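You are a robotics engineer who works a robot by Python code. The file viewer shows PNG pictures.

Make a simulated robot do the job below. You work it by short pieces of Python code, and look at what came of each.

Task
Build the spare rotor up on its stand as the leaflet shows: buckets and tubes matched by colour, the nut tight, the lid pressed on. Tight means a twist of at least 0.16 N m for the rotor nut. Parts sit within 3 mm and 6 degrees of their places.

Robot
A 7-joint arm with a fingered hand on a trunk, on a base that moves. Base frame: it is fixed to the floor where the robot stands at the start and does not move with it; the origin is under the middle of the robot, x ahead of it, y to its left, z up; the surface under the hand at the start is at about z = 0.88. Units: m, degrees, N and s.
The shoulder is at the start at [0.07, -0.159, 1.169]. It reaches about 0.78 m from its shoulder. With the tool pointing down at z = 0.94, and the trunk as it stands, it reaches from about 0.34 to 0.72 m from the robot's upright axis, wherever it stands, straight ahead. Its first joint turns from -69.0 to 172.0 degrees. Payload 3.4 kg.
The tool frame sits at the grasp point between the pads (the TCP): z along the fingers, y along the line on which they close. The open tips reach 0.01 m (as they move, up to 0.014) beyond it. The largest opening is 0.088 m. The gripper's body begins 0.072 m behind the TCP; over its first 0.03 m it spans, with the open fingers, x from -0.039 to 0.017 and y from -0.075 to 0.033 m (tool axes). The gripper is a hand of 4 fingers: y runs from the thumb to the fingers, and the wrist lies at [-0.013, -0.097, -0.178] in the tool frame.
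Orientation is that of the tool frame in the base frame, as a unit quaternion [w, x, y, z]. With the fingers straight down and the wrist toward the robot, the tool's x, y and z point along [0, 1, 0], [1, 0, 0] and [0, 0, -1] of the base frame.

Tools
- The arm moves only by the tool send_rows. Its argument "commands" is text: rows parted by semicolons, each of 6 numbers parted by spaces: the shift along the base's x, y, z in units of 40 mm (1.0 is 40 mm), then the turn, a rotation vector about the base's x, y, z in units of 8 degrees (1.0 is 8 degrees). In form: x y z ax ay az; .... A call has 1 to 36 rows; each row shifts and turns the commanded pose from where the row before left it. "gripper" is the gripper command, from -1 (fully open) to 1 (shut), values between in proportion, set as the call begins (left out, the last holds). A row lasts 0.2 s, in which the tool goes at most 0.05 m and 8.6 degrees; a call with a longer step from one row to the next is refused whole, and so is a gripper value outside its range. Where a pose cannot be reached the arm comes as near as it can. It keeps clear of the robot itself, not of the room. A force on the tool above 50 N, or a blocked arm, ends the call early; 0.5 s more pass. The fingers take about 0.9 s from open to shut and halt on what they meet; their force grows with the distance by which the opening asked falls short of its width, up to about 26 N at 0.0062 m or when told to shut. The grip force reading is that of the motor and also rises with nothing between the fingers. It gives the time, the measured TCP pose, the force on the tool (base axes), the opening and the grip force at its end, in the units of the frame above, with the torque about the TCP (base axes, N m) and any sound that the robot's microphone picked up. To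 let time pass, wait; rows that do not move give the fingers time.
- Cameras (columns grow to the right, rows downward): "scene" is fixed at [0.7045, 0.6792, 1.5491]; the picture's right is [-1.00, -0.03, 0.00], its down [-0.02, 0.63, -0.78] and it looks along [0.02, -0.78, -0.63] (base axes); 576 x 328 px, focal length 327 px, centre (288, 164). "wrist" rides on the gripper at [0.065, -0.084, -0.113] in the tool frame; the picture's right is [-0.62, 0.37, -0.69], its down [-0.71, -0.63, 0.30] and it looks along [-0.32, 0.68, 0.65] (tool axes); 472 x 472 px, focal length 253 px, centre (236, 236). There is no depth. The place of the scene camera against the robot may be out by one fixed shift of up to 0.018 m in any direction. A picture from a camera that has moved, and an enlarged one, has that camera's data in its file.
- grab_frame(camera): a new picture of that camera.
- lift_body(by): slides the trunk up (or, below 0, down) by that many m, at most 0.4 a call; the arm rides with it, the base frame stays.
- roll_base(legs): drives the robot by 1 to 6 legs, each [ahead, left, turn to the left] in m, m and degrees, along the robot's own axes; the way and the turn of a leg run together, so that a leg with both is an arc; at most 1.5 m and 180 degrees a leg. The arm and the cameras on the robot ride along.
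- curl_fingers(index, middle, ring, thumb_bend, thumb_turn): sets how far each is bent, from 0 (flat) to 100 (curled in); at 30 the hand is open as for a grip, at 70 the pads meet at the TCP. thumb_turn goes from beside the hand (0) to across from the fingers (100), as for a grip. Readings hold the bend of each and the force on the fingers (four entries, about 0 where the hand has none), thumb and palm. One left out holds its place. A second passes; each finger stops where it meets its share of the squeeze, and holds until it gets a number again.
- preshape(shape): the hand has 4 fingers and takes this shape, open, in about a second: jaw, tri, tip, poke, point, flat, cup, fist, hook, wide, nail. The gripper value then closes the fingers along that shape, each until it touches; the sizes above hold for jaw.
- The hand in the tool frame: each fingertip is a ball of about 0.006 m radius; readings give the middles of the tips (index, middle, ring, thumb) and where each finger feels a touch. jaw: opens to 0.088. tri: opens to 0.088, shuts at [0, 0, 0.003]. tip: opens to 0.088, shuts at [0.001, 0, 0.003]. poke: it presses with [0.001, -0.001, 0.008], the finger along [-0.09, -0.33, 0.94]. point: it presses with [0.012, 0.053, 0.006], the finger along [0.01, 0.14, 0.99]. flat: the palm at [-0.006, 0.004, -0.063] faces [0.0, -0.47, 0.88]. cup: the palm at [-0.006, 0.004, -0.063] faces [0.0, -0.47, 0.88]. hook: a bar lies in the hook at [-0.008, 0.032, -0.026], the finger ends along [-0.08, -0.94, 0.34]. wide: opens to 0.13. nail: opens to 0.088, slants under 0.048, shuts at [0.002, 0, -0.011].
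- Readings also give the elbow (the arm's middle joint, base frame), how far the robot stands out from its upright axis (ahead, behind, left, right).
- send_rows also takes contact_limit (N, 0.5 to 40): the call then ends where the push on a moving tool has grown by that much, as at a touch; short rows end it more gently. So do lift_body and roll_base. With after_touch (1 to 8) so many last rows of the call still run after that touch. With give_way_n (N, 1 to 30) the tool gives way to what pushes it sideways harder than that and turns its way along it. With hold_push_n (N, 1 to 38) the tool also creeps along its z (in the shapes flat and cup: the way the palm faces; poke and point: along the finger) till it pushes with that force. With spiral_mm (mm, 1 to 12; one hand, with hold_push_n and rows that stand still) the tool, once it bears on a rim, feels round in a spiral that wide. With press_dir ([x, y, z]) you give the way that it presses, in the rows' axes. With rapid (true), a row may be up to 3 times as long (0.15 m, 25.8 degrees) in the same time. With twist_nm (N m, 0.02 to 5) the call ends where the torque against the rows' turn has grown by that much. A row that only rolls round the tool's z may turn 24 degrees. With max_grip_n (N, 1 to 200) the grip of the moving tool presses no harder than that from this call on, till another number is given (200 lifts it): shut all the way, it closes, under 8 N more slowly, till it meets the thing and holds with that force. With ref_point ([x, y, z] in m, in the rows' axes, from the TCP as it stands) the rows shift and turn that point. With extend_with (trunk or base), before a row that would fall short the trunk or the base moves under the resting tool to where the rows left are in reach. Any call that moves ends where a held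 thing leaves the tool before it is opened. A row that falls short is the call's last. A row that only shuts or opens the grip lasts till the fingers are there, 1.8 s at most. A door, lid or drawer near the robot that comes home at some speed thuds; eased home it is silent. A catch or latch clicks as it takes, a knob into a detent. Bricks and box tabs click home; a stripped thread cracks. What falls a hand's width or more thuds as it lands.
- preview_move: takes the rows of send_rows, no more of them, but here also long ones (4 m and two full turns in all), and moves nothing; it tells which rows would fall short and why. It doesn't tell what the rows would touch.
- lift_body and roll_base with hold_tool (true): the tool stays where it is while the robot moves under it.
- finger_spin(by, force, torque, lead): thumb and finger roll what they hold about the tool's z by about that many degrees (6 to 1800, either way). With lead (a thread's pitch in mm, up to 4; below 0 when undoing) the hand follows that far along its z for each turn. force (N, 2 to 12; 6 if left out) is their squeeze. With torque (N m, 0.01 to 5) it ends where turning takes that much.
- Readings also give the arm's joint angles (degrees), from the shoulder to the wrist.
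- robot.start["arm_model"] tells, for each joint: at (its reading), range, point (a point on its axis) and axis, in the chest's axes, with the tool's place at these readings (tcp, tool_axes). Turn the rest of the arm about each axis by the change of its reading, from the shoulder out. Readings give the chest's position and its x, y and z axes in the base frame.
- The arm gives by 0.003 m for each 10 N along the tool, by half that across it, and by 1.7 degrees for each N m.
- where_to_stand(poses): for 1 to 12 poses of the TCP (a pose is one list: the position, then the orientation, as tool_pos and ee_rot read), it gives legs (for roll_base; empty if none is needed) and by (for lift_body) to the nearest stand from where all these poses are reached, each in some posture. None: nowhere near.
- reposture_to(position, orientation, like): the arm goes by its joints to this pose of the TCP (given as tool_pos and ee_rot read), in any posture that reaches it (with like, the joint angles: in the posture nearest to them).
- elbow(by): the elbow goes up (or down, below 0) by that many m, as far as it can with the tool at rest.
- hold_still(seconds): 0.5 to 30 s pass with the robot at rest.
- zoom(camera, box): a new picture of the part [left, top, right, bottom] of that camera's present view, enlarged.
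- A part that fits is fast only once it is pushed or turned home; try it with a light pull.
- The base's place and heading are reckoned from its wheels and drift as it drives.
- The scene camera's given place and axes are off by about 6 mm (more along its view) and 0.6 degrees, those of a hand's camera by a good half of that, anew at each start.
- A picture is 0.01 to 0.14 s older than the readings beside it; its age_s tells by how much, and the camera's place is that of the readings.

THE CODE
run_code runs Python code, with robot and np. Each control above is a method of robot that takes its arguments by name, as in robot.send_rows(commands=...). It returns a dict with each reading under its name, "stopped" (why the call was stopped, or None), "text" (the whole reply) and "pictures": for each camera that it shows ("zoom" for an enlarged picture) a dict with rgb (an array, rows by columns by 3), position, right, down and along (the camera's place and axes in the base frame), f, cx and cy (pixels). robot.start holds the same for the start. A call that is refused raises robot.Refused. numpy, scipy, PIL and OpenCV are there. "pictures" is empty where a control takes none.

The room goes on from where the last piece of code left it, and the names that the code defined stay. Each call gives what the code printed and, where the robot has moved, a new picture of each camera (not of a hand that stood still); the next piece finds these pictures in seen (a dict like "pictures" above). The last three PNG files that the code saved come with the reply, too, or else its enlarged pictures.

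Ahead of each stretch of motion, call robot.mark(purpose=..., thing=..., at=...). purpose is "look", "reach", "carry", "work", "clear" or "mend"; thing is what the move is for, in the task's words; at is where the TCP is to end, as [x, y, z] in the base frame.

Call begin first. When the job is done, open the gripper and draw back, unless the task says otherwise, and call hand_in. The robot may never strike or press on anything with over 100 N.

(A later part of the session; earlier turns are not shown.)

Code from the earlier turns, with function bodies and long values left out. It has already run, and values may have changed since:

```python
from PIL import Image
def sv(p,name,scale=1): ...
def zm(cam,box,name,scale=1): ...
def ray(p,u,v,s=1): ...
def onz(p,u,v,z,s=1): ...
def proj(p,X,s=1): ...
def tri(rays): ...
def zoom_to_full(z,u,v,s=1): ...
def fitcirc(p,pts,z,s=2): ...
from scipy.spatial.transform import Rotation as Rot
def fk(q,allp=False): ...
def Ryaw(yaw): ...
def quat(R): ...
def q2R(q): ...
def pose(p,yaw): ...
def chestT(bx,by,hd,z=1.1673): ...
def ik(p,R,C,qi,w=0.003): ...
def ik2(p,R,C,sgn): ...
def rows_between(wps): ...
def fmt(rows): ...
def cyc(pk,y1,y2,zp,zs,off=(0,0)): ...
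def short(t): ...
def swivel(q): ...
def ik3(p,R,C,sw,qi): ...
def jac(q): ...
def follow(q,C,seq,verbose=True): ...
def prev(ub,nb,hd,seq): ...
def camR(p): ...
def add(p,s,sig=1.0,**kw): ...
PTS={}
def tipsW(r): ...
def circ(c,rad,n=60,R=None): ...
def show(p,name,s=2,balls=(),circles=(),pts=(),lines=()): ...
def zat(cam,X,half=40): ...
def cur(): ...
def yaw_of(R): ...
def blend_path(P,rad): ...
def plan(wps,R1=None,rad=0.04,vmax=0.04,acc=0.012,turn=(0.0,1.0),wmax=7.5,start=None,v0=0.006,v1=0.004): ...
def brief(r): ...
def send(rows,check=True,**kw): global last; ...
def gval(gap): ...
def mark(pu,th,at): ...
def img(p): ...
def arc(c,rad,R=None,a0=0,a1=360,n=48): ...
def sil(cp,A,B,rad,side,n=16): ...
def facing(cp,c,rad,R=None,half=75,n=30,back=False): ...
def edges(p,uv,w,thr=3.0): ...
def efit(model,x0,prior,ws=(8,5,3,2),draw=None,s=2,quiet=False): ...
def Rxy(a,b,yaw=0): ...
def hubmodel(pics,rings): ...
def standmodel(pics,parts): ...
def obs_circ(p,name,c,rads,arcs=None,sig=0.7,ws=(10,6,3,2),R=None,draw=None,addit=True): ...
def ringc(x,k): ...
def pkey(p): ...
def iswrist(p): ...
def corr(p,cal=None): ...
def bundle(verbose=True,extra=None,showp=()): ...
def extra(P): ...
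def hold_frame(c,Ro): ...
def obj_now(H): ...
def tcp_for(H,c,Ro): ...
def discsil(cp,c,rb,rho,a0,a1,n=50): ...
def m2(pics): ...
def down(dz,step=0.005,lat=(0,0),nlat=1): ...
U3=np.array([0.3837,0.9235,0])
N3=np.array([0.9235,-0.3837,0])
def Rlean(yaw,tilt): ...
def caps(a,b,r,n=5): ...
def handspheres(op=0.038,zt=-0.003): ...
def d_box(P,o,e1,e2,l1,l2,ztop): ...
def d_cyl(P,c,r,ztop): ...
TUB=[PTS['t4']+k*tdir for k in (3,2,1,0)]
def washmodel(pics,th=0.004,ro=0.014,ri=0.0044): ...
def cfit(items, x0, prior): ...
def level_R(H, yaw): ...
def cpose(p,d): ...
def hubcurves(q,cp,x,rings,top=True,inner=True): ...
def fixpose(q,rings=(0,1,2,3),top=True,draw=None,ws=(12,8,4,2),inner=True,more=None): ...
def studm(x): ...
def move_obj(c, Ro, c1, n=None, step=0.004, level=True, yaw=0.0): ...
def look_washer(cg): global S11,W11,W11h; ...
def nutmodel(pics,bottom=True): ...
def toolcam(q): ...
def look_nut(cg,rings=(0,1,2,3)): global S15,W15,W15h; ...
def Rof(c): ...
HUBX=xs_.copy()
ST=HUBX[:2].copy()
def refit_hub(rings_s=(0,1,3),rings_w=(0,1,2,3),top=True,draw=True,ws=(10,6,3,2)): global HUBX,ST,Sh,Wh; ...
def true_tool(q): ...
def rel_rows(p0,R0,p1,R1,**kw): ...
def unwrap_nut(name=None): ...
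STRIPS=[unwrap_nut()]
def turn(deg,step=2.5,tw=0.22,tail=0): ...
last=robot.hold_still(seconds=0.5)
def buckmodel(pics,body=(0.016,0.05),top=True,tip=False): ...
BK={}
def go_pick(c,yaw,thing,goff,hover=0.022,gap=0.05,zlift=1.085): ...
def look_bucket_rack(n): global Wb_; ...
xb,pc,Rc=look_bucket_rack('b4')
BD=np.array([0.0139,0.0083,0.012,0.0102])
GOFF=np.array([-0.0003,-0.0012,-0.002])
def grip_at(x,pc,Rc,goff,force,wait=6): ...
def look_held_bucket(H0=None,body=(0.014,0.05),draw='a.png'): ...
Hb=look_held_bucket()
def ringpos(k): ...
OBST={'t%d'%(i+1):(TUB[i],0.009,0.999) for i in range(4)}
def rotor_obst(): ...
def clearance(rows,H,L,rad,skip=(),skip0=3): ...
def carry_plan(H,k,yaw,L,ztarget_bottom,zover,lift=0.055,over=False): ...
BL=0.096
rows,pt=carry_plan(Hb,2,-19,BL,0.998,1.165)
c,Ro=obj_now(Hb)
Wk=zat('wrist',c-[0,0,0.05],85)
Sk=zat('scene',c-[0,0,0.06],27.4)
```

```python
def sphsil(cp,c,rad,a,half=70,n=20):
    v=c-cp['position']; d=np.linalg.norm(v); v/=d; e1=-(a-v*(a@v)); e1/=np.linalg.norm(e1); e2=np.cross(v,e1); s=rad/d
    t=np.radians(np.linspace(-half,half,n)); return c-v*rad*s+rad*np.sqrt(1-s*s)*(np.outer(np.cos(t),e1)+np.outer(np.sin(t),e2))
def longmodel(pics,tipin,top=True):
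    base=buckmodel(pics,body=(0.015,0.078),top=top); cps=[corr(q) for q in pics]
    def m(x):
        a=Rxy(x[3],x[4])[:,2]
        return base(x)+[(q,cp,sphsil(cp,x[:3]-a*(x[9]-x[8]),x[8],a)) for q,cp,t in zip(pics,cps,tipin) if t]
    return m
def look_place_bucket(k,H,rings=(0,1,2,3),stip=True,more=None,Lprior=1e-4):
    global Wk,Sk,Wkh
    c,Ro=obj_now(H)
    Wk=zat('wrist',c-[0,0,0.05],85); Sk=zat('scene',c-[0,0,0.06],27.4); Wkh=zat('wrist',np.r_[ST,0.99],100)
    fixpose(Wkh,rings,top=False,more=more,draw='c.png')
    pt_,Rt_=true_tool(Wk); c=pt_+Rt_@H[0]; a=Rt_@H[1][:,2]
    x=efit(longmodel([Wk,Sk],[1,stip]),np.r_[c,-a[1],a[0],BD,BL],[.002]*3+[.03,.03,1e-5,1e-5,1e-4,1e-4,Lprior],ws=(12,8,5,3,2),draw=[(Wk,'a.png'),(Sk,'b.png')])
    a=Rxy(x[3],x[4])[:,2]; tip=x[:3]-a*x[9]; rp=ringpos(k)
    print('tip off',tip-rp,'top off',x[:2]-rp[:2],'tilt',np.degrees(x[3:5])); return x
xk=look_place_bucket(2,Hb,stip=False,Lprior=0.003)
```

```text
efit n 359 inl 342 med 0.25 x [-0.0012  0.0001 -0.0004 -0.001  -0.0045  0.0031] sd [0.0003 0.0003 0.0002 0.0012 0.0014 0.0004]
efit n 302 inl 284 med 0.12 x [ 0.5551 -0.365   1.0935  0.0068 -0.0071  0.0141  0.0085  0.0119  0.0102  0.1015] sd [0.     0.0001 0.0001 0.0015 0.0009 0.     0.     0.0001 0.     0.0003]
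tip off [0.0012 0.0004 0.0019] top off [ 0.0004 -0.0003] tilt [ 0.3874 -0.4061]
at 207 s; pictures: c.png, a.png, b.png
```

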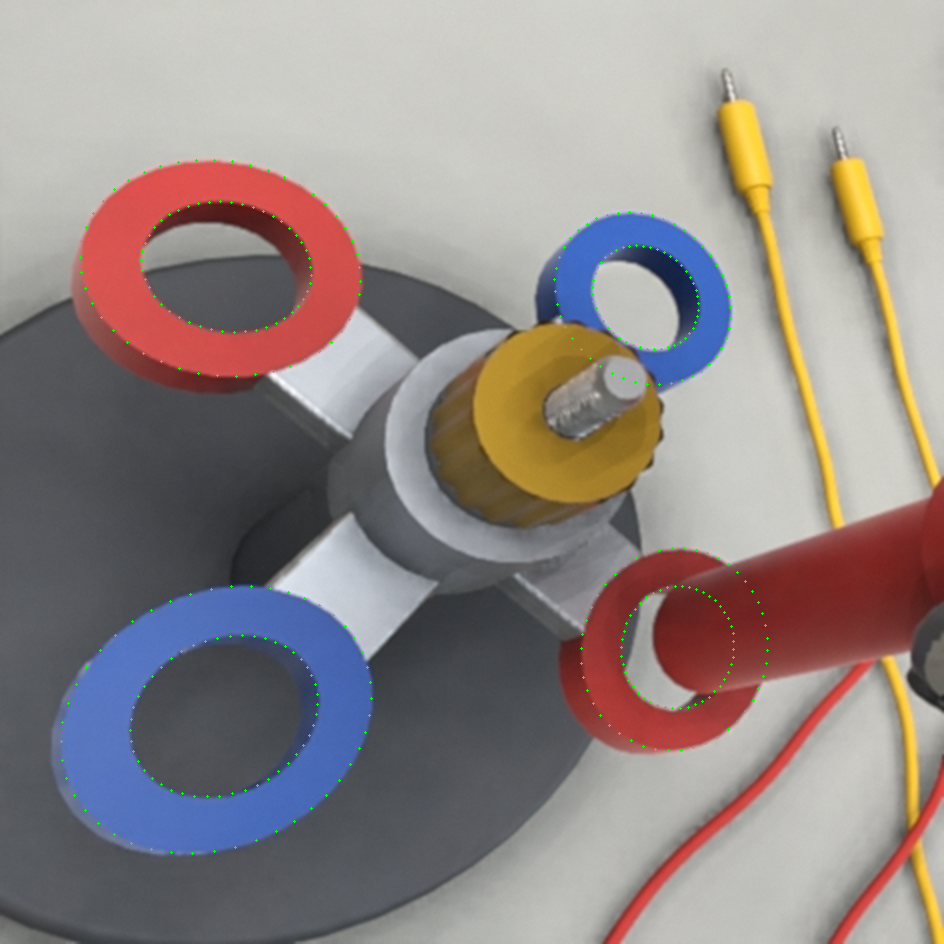

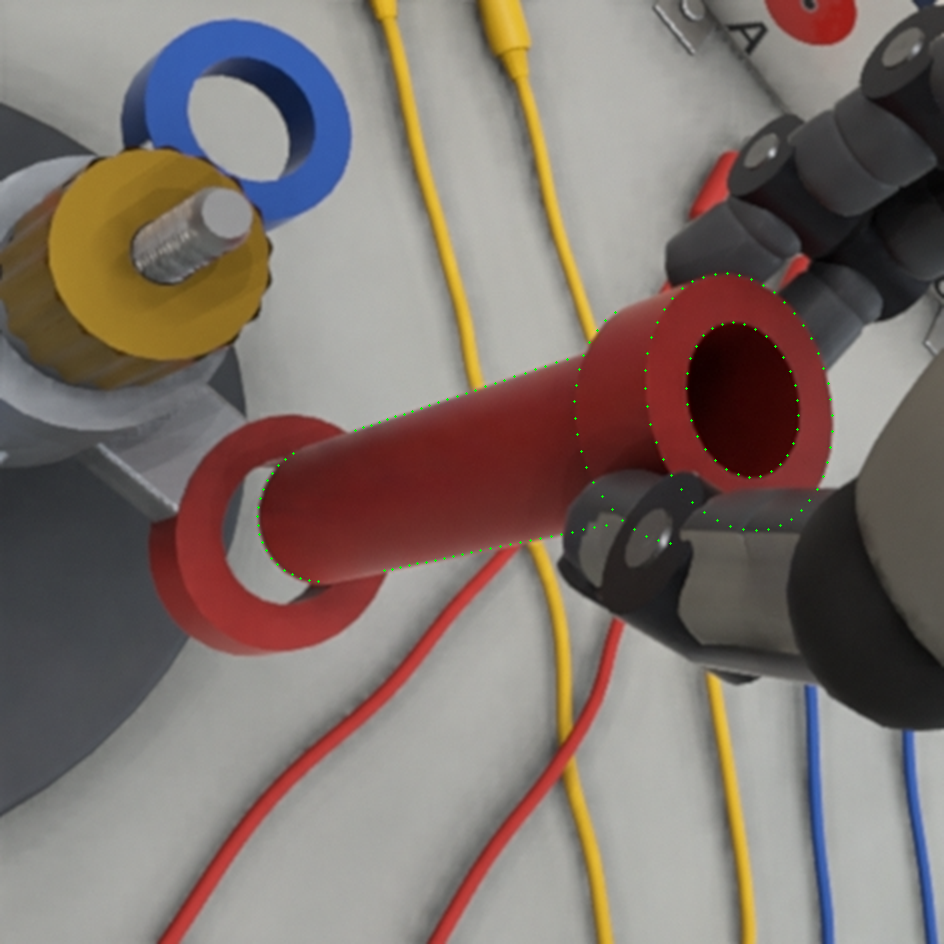

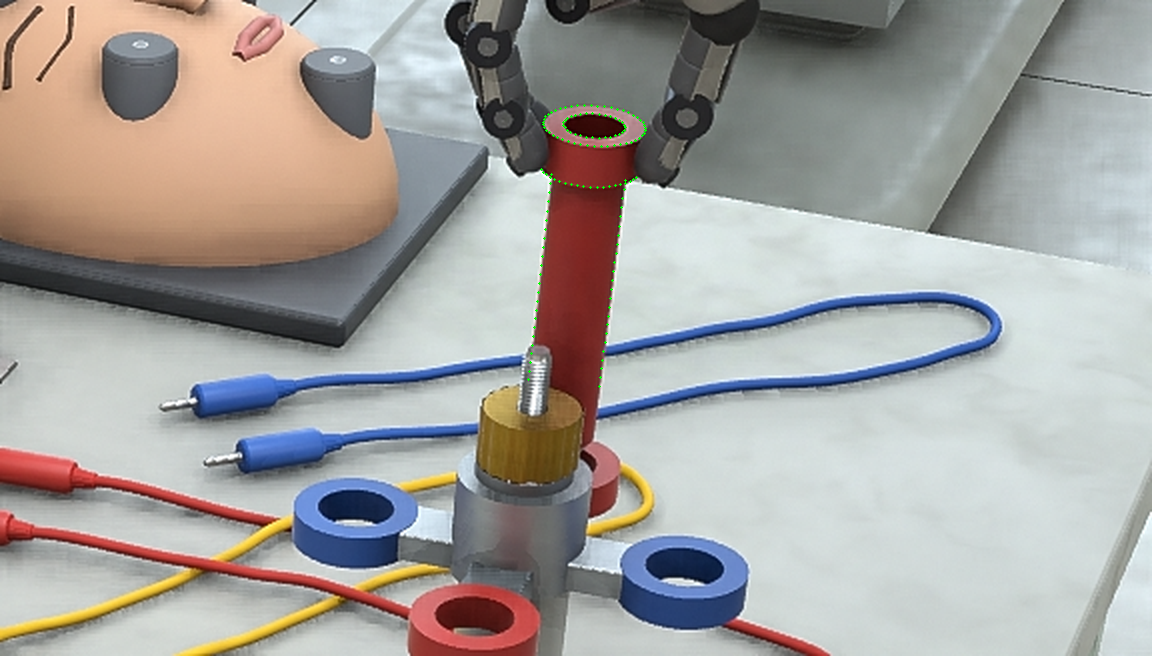

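```python
BL=0.1015
def insert(x,target_xy,ztop,limit=4,extra_=0.002,first=0.008):
    Ro=Rxy(x[3],x[4]); r1=move_obj(x[:3],Ro,np.r_[target_xy,x[2]-first],n=2)
    dz=x[2]-first-ztop
    rows=np.vstack([r1,down(dz-0.004,step=0.005),down(0.004+extra_,step=0.002)])
    p0=cur()[0]; send(rows,contact_limit=limit); print('top now about',x[2]+cur()[0][2]-p0[2],'aim',ztop)
insert(xk,ringpos(2)[:2],1.0021,extra_=0.0015)
Sk=zat('scene',np.r_[ST,0.99],30); sv(Sk,'b.png',2); Wk=zat('wrist',np.r_[ringpos(2)[:2],0.99],85); sv(Wk,'a.png',2)
```

```text
t 211.5 pos [ 0.5548 -0.3625  1.001 ] yaw -18.8 zax [ 0.0035 -0.0221] F [0.3, 0.7, 3.1] T [-0.01, -0.02, -0.01] gap 0.0207 ff [2.5, 7.5, 0.0, 0.0, 7.5, 0.0] q [142.6, 115.0, 69.7, 74.5, -101.2, -77.4, -29.5] stop: None
    touch: [[0.0061, 0.0122, 0.0029], [-0.0057, 0.0126, 0.0063], -, [-0.0009, -0.0138, 0.0037]] | joints allow a turn about the tool's z of: [160.0, -40.0]
top now about 1.0032648190070217 aim 1.0021
at 211 s; pictures: scene, wrist, b.png, a.png
```

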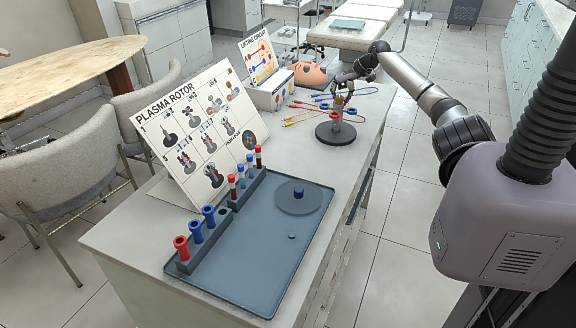

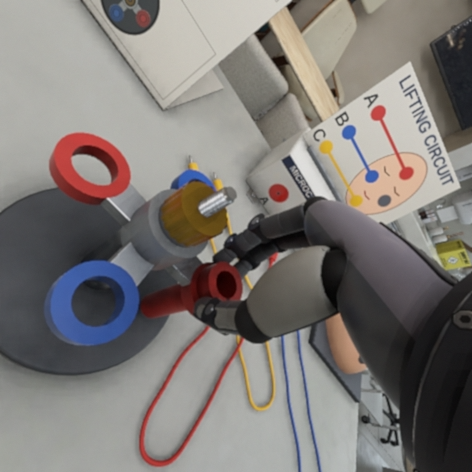

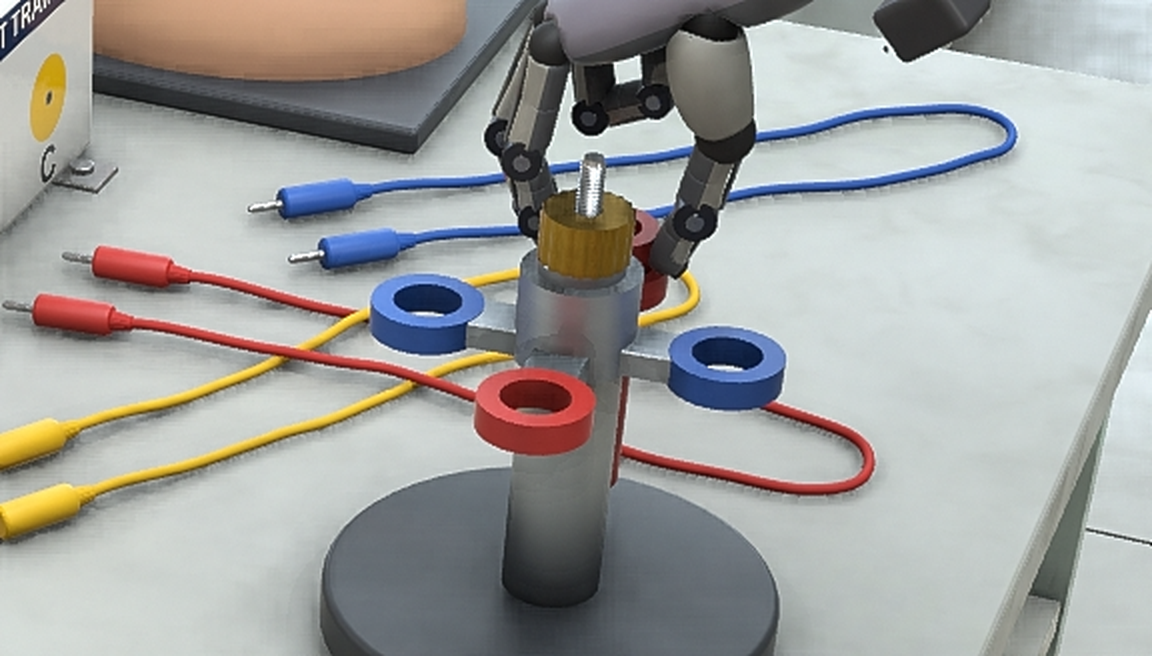

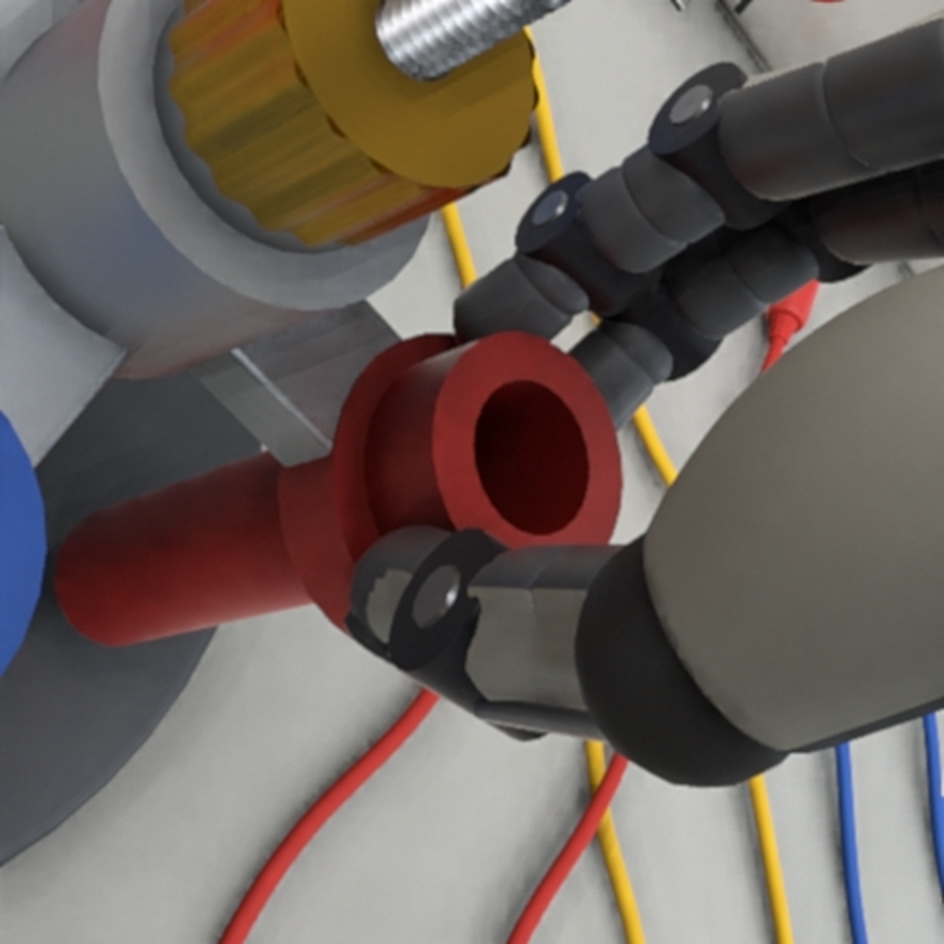

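```python
def release(thing,gap=0.044,up=0.0015):
    p,R=cur(); mark('clear',thing,p+[0,0,0.08])
    rows=np.zeros((3,6)); rows[1,2]=up/0.04
    send(rows,gripper=gval(gap),check=False)
def seat_bucket(k,rings,more=None):
    rp=ringpos(k); q=zat('wrist',rp,75); qh=zat('wrist',np.r_[ST,0.99],125)
    fixpose(qh,rings,top=False,more=more)
    cp=corr(q)
    def m(x):
        c=x[:3]; R=Rxy(x[3],x[4]); a=R[:,2]
        return [(q,cp,arc(c,0.0140,R)),(q,cp,arc(c,0.0084,R,n=32)),(q,cp,facing(cp,c-a*0.012,0.014,R,half=70,n=20)),(q,cp,facing(cp,rp,0.018,half=80)),(q,cp,facing(cp,rp-[0,0,0.01],0.018,half=70))]+[(q,cp,sil(cp,c-a*0.045,c-a*0.08,0.0102,sd,16)) for sd in (1,-1)]
    x=efit(m,np.r_[rp+[0,0,0.012],0,0],[.0005,.0005,.002,.02,.02],ws=(8,5,3,2),draw=[(q,'a.png')]); print('seat',x[:3]-rp-[0,0,0.012],np.degrees(x[3:5])); return x
release('red bucket')
SEAT={2:seat_bucket(2,(0,1))}
OBST['B2']=(ringpos(2),0.014,1.003)
```

```text
t 213.3 pos [ 0.5549 -0.3638  1.0002] yaw -18.8 zax [ 0.0007 -0.0216] F [-0.3, -0.2, -0.2] T [-0.02, -0.02, -0.01] gap 0.0452 ff [0.0, 0.0, 0.0, 0.1, 0.0, 0.0] q [142.5, 114.9, 69.8, 74.4, -101.2, -77.6, -29.5] stop: None
    joints allow a turn about the tool's z of: [160.0, -40.0]
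efit n 192 inl 190 med 0.24 x [-0.0004 -0.002  -0.0008  0.0017 -0.0063  0.0063] sd [0.0003 0.0003 0.0002 0.0028 0.0023 0.0007]
efit n 170 inl 164 med 0.23 x [ 0.5555 -0.3652  1.0017  0.0014 -0.0009] sd [0.0001 0.0001 0.0001 0.0017 0.0013]
seat [ 0.0008 -0.0005 -0.0004] [ 0.0813 -0.0539]
at 213 s; pictures: scene, wrist, a.png
```

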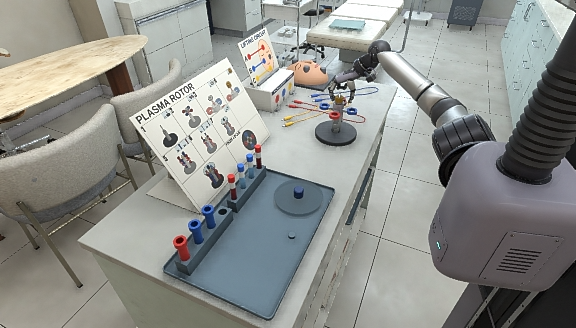

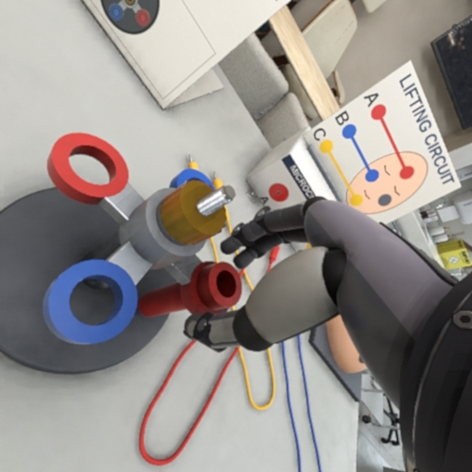

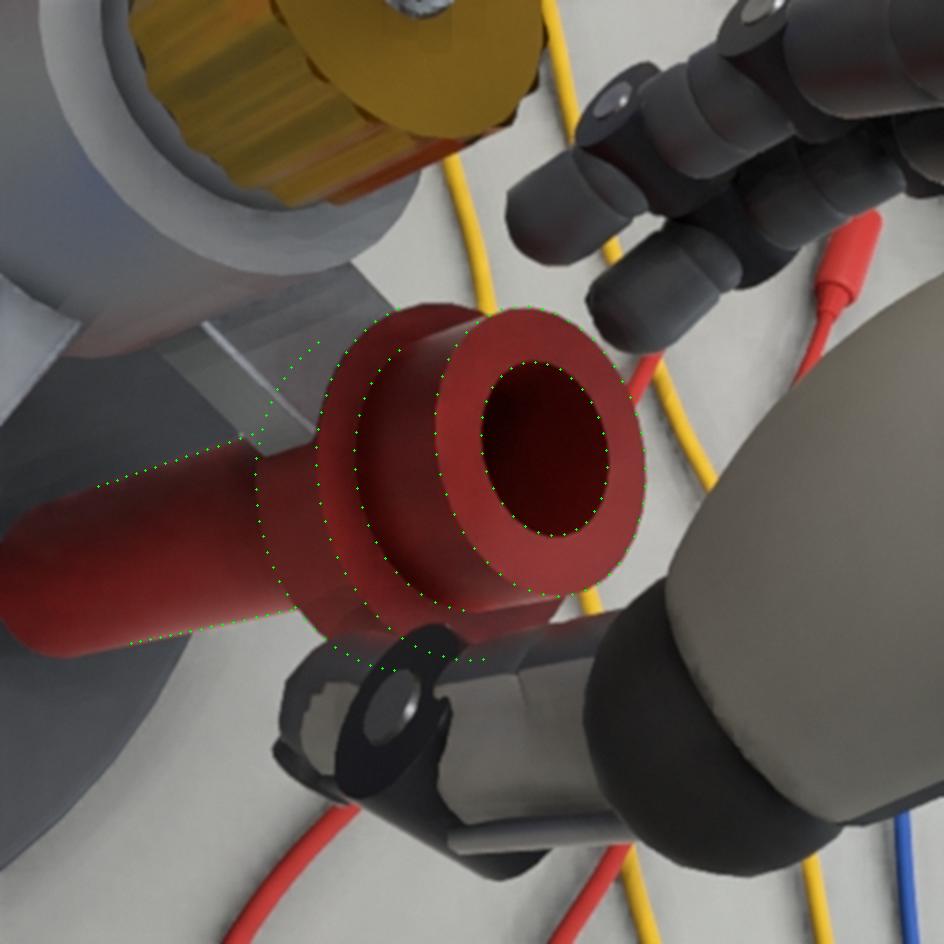

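```python
GOFF=np.array([-0.0005,-0.0006,-0.0012])
t=go_pick(BK['b3'][:3],-30,'blue bucket',GOFF)
xb,pc,Rc=look_bucket_rack('b3')
assert np.linalg.norm(xb[:3]-BK['b3'][:3])<0.004
grip_at(xb,pc,Rc,GOFF,10)
Hb=look_held_bucket(draw='b.png')
```

```text
t 218.7 pos [0.9141 0.1552 1.0027] yaw -30.4 zax [0. 0.] F [0.0, -0.8, 1.2] T [0.01, 0.01, 0.02] gap 0.0513 ff [0.1, 0.0, 0.1, 0.0, 0.0, 0.1] q [112.7, 27.8, 61.3, 89.8, -107.9, -69.1, 89.9] stop: None
    joints allow a turn about the tool's z of: [80.0, -130.0]
efit n 146 inl 144 med 0.07 x [ 0.913   0.1563  0.9795 -0.0042  0.0056  0.0139  0.0084  0.012   0.0101] sd [0.0001 0.0002 0.0002 0.0022 0.0012 0.     0.     0.0001 0.    ]
vs earlier [-0.0002  0.0008 -0.0005] in tool [ 0.0001 -0.0007  0.0204]
t 219.8 pos [0.914  0.1581 0.9801] yaw -30.4 zax [0. 0.] F [0.4, 0.5, -0.7] T [0.04, 0.02, 0.03] gap 0.0513 ff [0.0, 0.0, 0.1, 0.0, 0.0, 0.0] q [109.7, 27.5, 61.2, 89.5, -110.7, -68.2, 91.7] stop: None
    joints allow a turn about the tool's z of: [80.0, -130.0]
t 222.3 pos [0.9137 0.1579 0.9799] yaw -30.4 zax [0. 0.] F [0.4, -0.4, 0.2] T [0.0, -0.01, 0.02] gap 0.0185 ff [4.5, 5.6, 0.0, 0.0, 10.0, 0.0] q [109.7, 27.5, 61.2, 89.6, -110.8, -68.1, 91.8] stop: None
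    mean force: [0.01, 0.06, 0.45] | touch: [[0.0068, 0.0103, 0.0035], [-0.0067, 0.0117, 0.003], -, [0.0004, -0.0142, 0.0026]] | joints allow a turn about the tool's z of: [80.0, -130.0]
[[0.007, 0.0139, 0.004], [-0.0069, 0.0157, 0.0035], [-0.0202, -0.005, -0.0521], [-0.0001, -0.0184, 0.0028]] 9.9
efit n 126 inl 111 med 0.13 x [0.9128 0.1549 0.9801 0.0016 0.0062 0.0139 0.0084 0.012  0.0101] sd [0.0001 0.0002 0.0003 0.0035 0.0014 0.     0.     0.0001 0.    ]
in tool [-0.0022 -0.0011 -0.0013] axis [ 0.0023  0.0035 -1.    ]
at 222 s; pictures: scene, wrist, a.png, b.png
```

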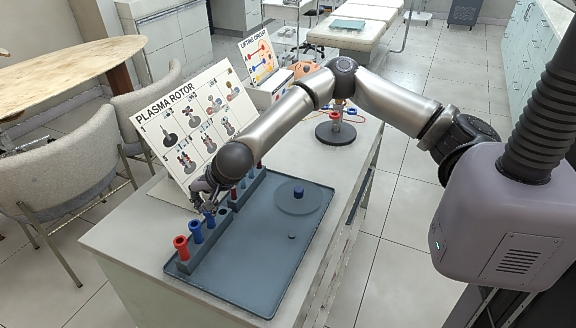

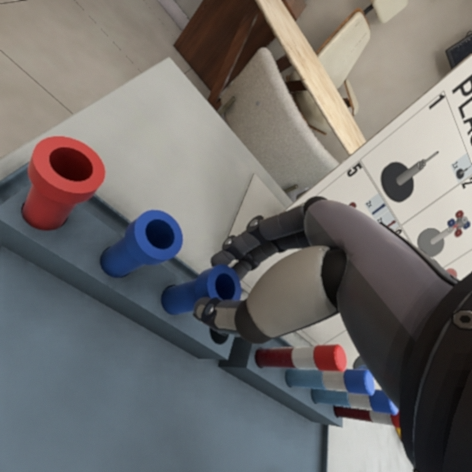

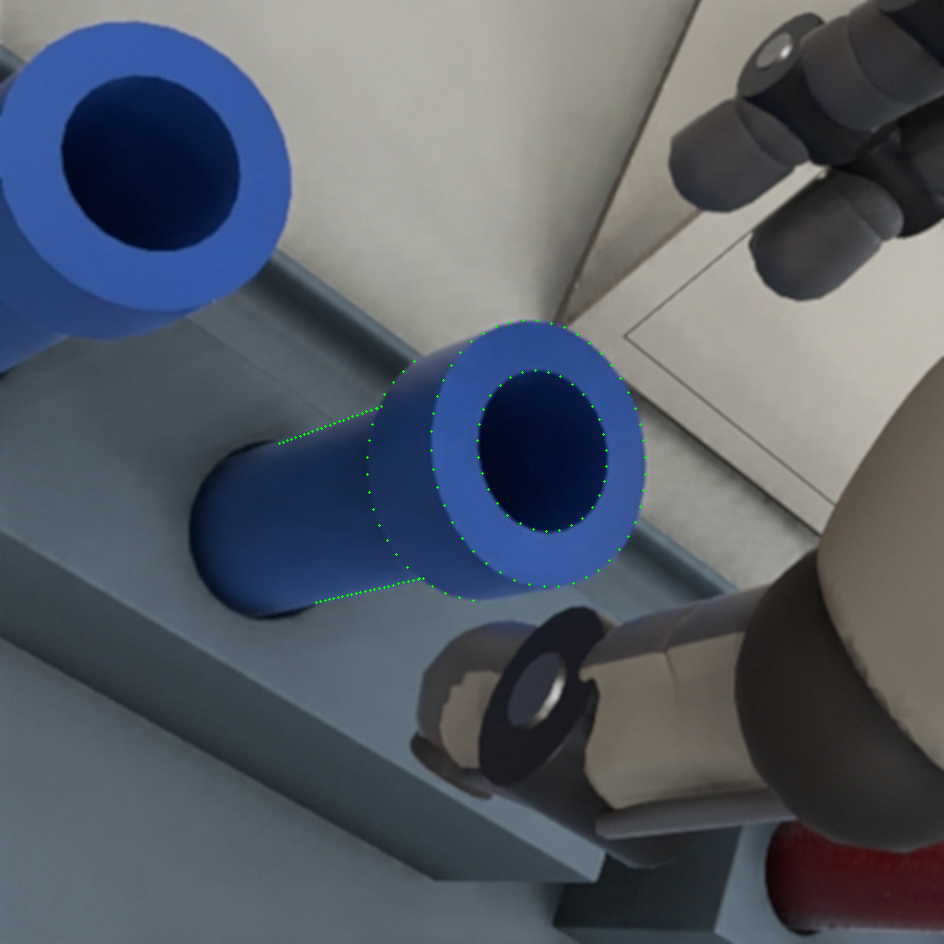

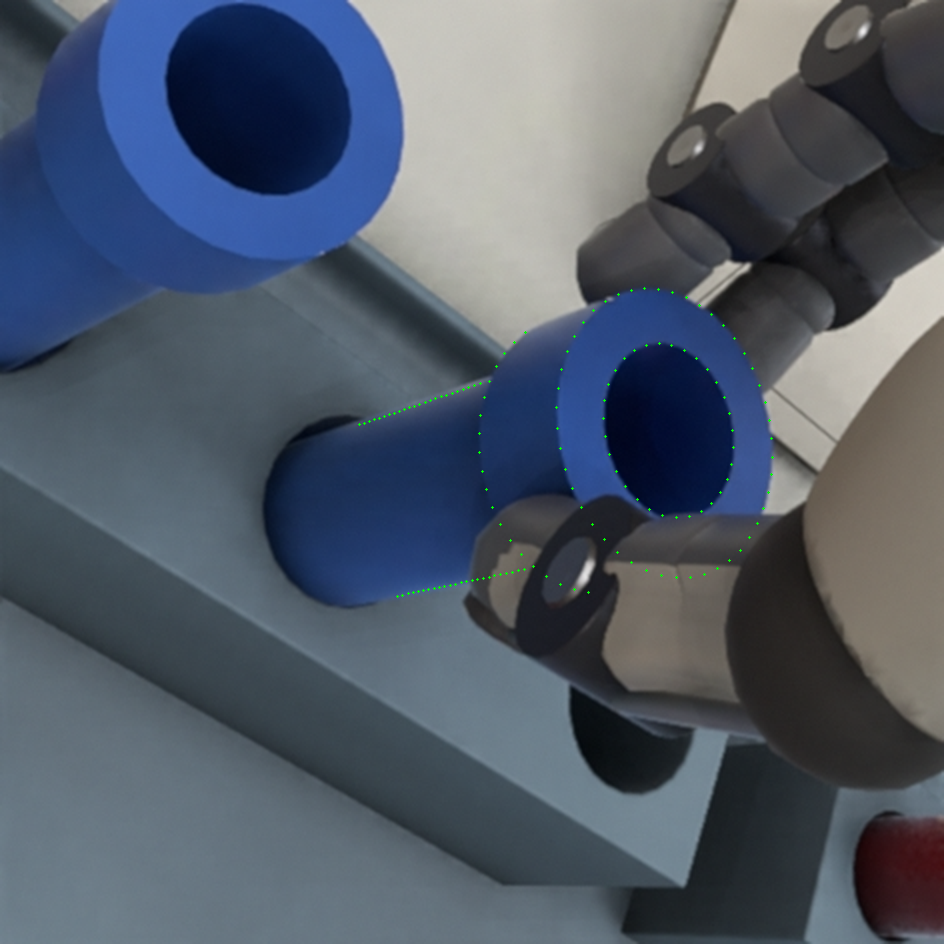

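```python
def seated_curves(ks):
    def f(q,cp):
        out=[]
        for k in ks:
            x=SEAT[k]; R=Rxy(x[3],x[4])
            out+=[(q,cp,arc(x[:3],0.0140,R)),(q,cp,facing(cp,ringpos(k),0.018,half=80))]
        return out
    return f
rows,pt=carry_plan(Hb,3,-88,0.096,1.000,1.135); print(len(rows),clearance(rows,Hb,0.096,0.0102,skip=('b3',)))
mark('carry','blue bucket',np.r_[pt[:2],1.0]); del OBST['b3']
send(rows)
xk=look_place_bucket(3,Hb,rings=(0,1,3),stip=False)
```

```text
20 {'b2': 25, 'boss': 19, 'nut': 24}
t 226.9 pos [ 0.6176 -0.3383  1.0947] yaw -87.6 zax [ 0.0061 -0.0059] F [-0.3, 0.1, -0.4] T [-0.02, 0.06, 0.0] gap 0.0179 ff [4.3, 5.5, 0.0, 0.0, 9.8, 0.0] q [149.3, 96.2, 56.5, 86.3, -132.9, -98.7, 60.0] stop: None
    touch: [[0.0059, 0.0102, 0.0033], [-0.0063, 0.0119, 0.0034], -, [-0.0004, -0.0141, 0.0031]] | joints allow a turn about the tool's z of: [80.0, -110.0]
efit n 264 inl 257 med 0.22 x [ 0.0005  0.0013  0.0004 -0.0042  0.      0.0055] sd [0.0002 0.0005 0.0002 0.0022 0.0009 0.0005]
efit n 271 inl 218 med 0.23 x [ 0.6166 -0.3382  1.0949  0.0034 -0.0041  0.0139  0.0084  0.012   0.0103  0.1033] sd [0.     0.0001 0.0001 0.0018 0.0012 0.     0.     0.0001 0.     0.0004]
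tip off [ 0.0011 -0.0028  0.0014] top off [ 0.0007 -0.0032] tilt [ 0.1946 -0.2349]
at 227 s; pictures: scene, wrist, c.png, a.png, b.png
```

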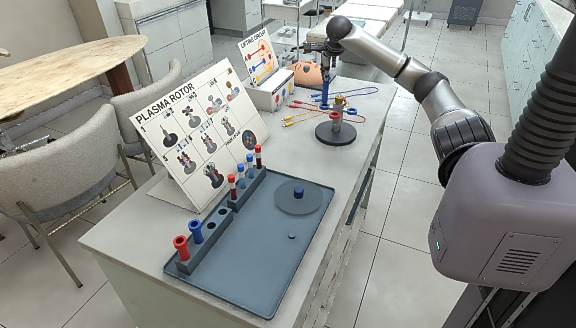

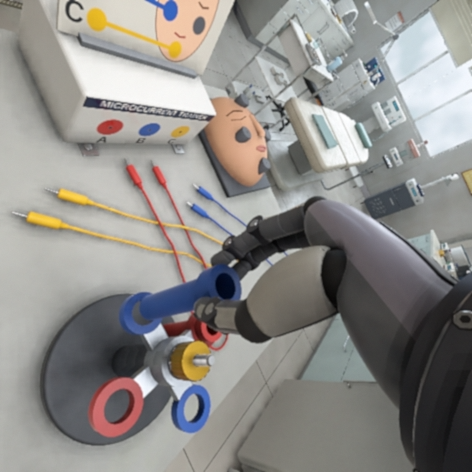

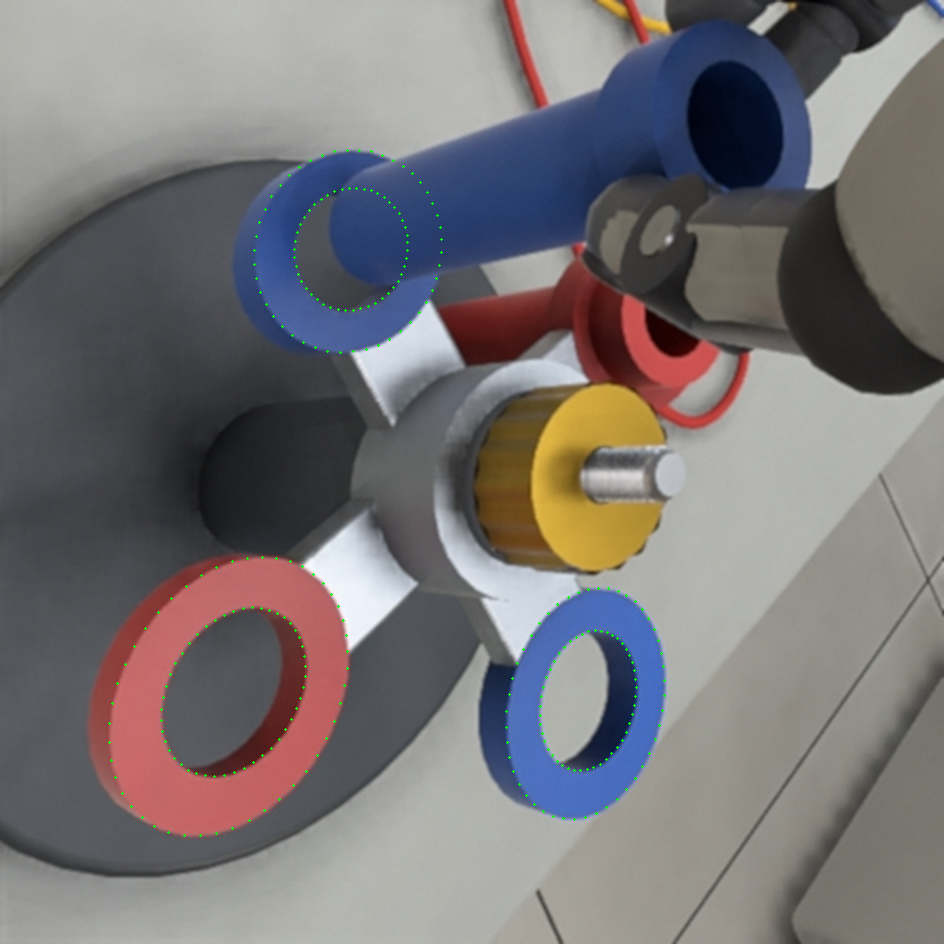

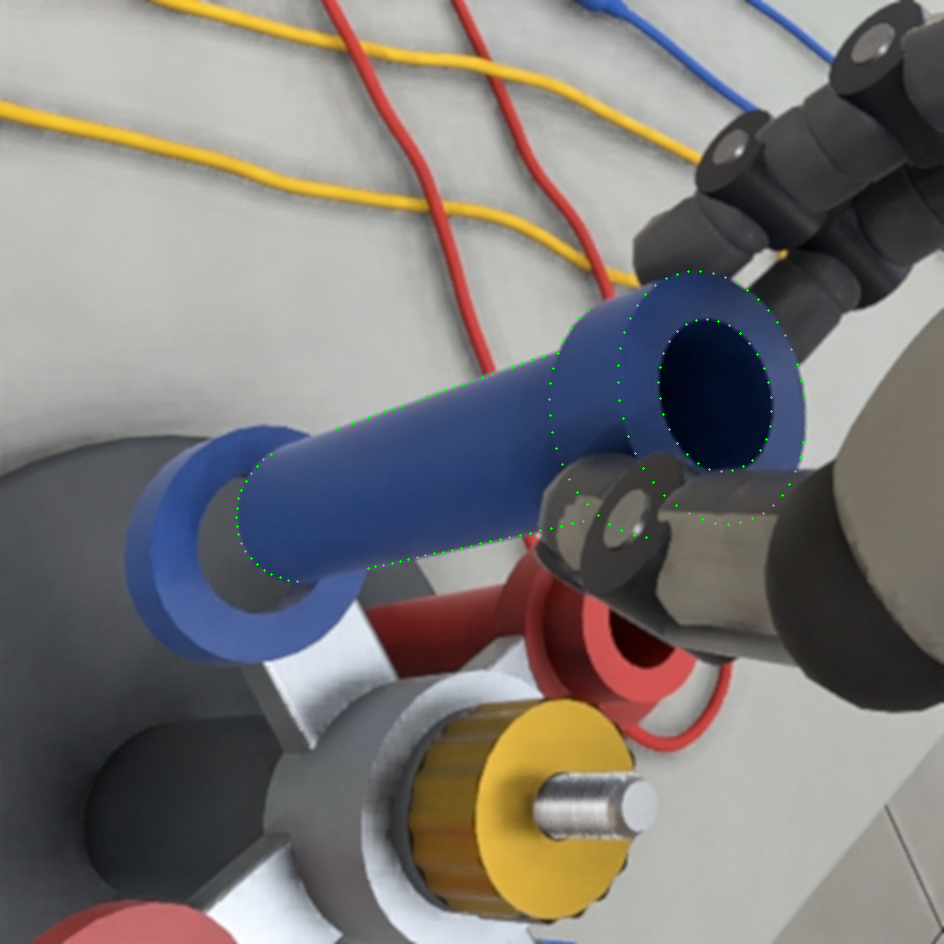

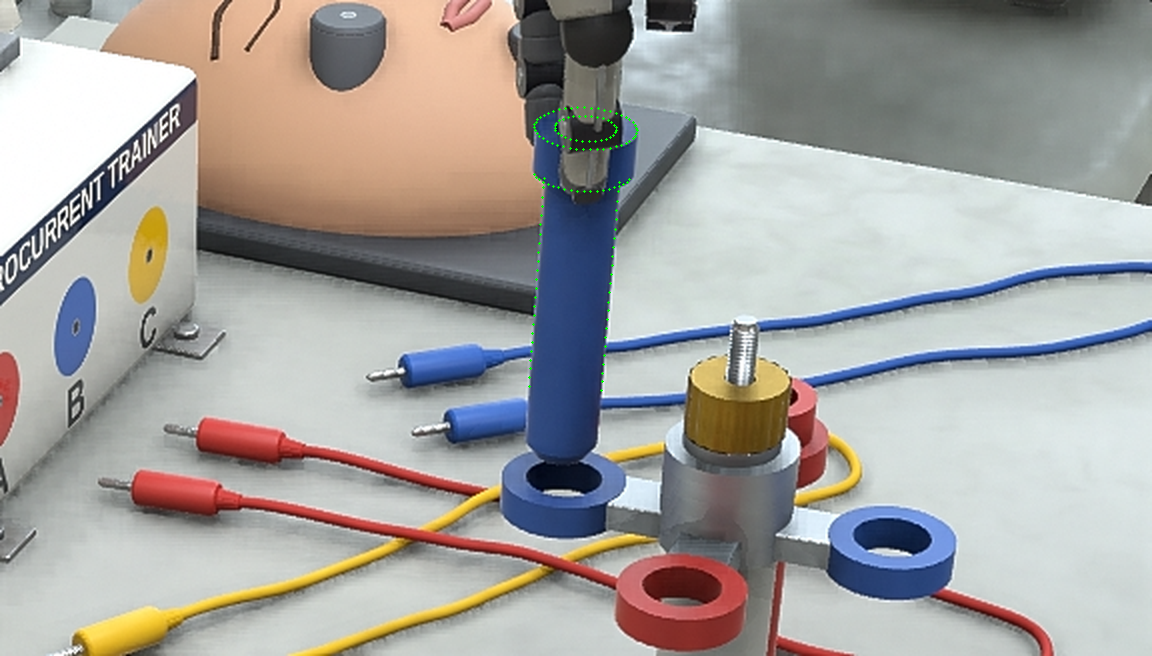

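```python
insert(xk,ringpos(3)[:2],1.0021,extra_=0.001,first=0.006)
Wk=zat('wrist',np.r_[ringpos(3)[:2],0.99],85); sv(Wk,'a.png',2)
```

```text
t 228.5 pos [ 0.6181 -0.3357  1.0809] yaw -88.1 zax [-0.0059 -0.0041] F [0.0, 0.0, 0.0] T [-0.01, 0.0, 0.01] gap 0.0189 ff [4.8, 6.3, 0.0, 0.0, 10.7, 0.0] q [148.4, 97.4, 55.9, 87.9, -133.5, -98.6, 61.5] stop: stopped in row 6: the force on the tool changed by as much as was asked; the commanded pose now lies on the row's line, as far along as the tool got
    touch: [[0.0054, 0.0102, 0.0022], [-0.0064, 0.0116, 0.0031], -, [-0.0015, -0.0141, 0.0022]] | joints allow a turn about the tool's z of: [80.0, -120.0] | stopped in row 6: the force on the tool changed by as much as was asked; the commanded pose now lies on the row's line, as far along as the tool got
top now about 1.0810618369858935 aim 1.0021
at 229 s; pictures: scene, wrist, a.png
```

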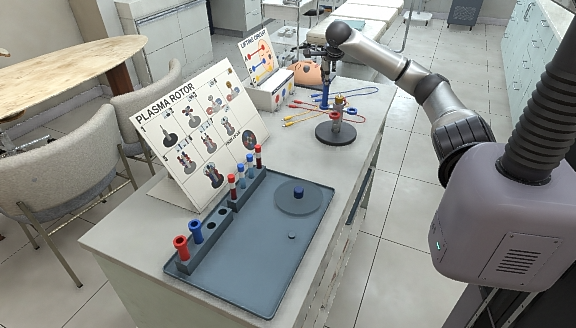

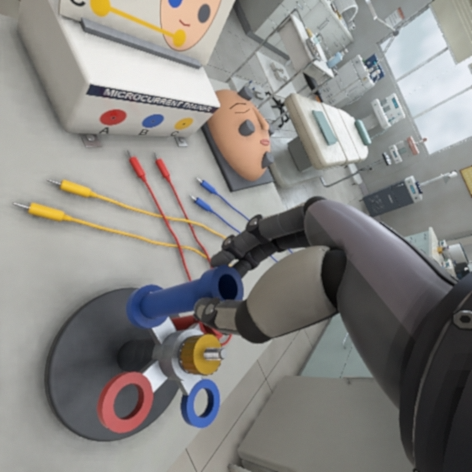

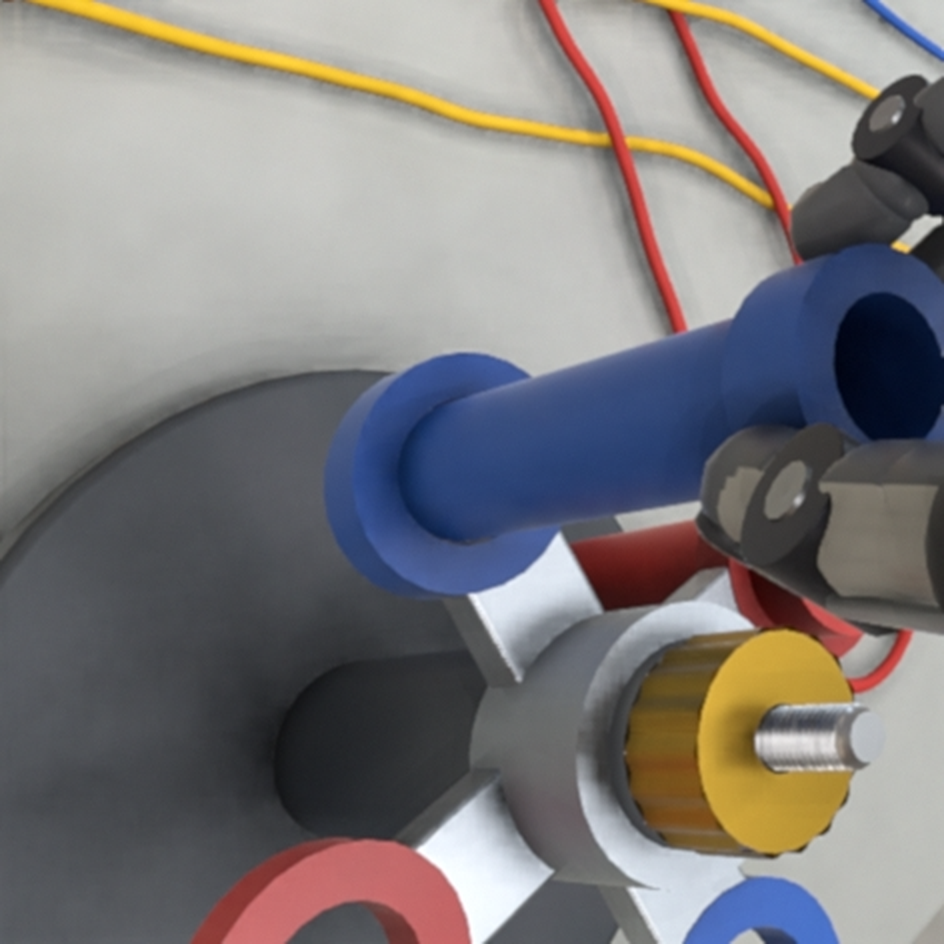

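```python
def look_in_ring(k,H,rings,more=None):
    global Wk,Sk,Wkh
    c,Ro=obj_now(H)
    Wk=zat('wrist',c-[0,0,0.05],85); Sk=zat('scene',c-[0,0,0.06],27.4); Wkh=zat('wrist',np.r_[ST,0.99],100)
    fixpose(Wkh,rings,top=False,more=more)
    pt_,Rt_=true_tool(Wk); c=pt_+Rt_@H[0]; a=Rt_@H[1][:,2]
    x=efit(buckmodel([Wk,Sk],body=(0.015,0.07)),np.r_[c,-a[1],a[0],BD],[.002]*3+[.03,.03,1e-5,1e-5,1e-4,1e-4],ws=(12,8,5,3,2),draw=[(Wk,'a.png'),(Sk,'b.png')])
    a=Rxy(x[3],x[4])[:,2]; rp=ringpos(k)
    print('at ring off',(x[:3]-a*(x[2]-rp[2])-rp)[:2],'top off',x[:2]-rp[:2],'tilt',np.degrees(x[3:5])); return x
xk=look_in_ring(3,Hb,(0,1))
insert(xk,ringpos(3)[:2],1.0021,extra_=0.001,first=0.008,limit=5)
```

```text
efit n 192 inl 189 med 0.19 x [-0.0004  0.0006 -0.0006 -0.0039 -0.0001 -0.0031] sd [0.0003 0.0007 0.0004 0.0032 0.0016 0.0006]
efit n 257 inl 202 med 0.25 x [ 0.6141 -0.3343  1.0834 -0.0041 -0.0231  0.0139  0.0084  0.0119  0.0102] sd [0.     0.0001 0.0001 0.002  0.0013 0.     0.     0.0001 0.    ]
at ring off [0.0004 0.0003] top off [-0.0017  0.0007] tilt [-0.2346 -1.3239]
t 233.1 pos [ 0.6179 -0.3345  1.0014] yaw -88.1 zax [-0.0199 -0.0043] F [0.8, 0.0, 1.4] T [-0.05, -0.03, 0.01] gap 0.0194 ff [4.0, 7.5, 0.1, 0.1, 9.1, 0.0] q [143.2, 101.9, 49.1, 90.3, -135.2, -89.5, 68.0] stop: None
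    touch: [[0.0053, 0.0103, 0.0034], [-0.0071, 0.0114, 0.0049], -, [-0.0001, -0.0135, 0.0029]] | joints allow a turn about the tool's z of: [90.0, -110.0]
top now about 1.0038872699483312 aim 1.0021
at 233 s; pictures: scene, wrist, a.png, b.png
```

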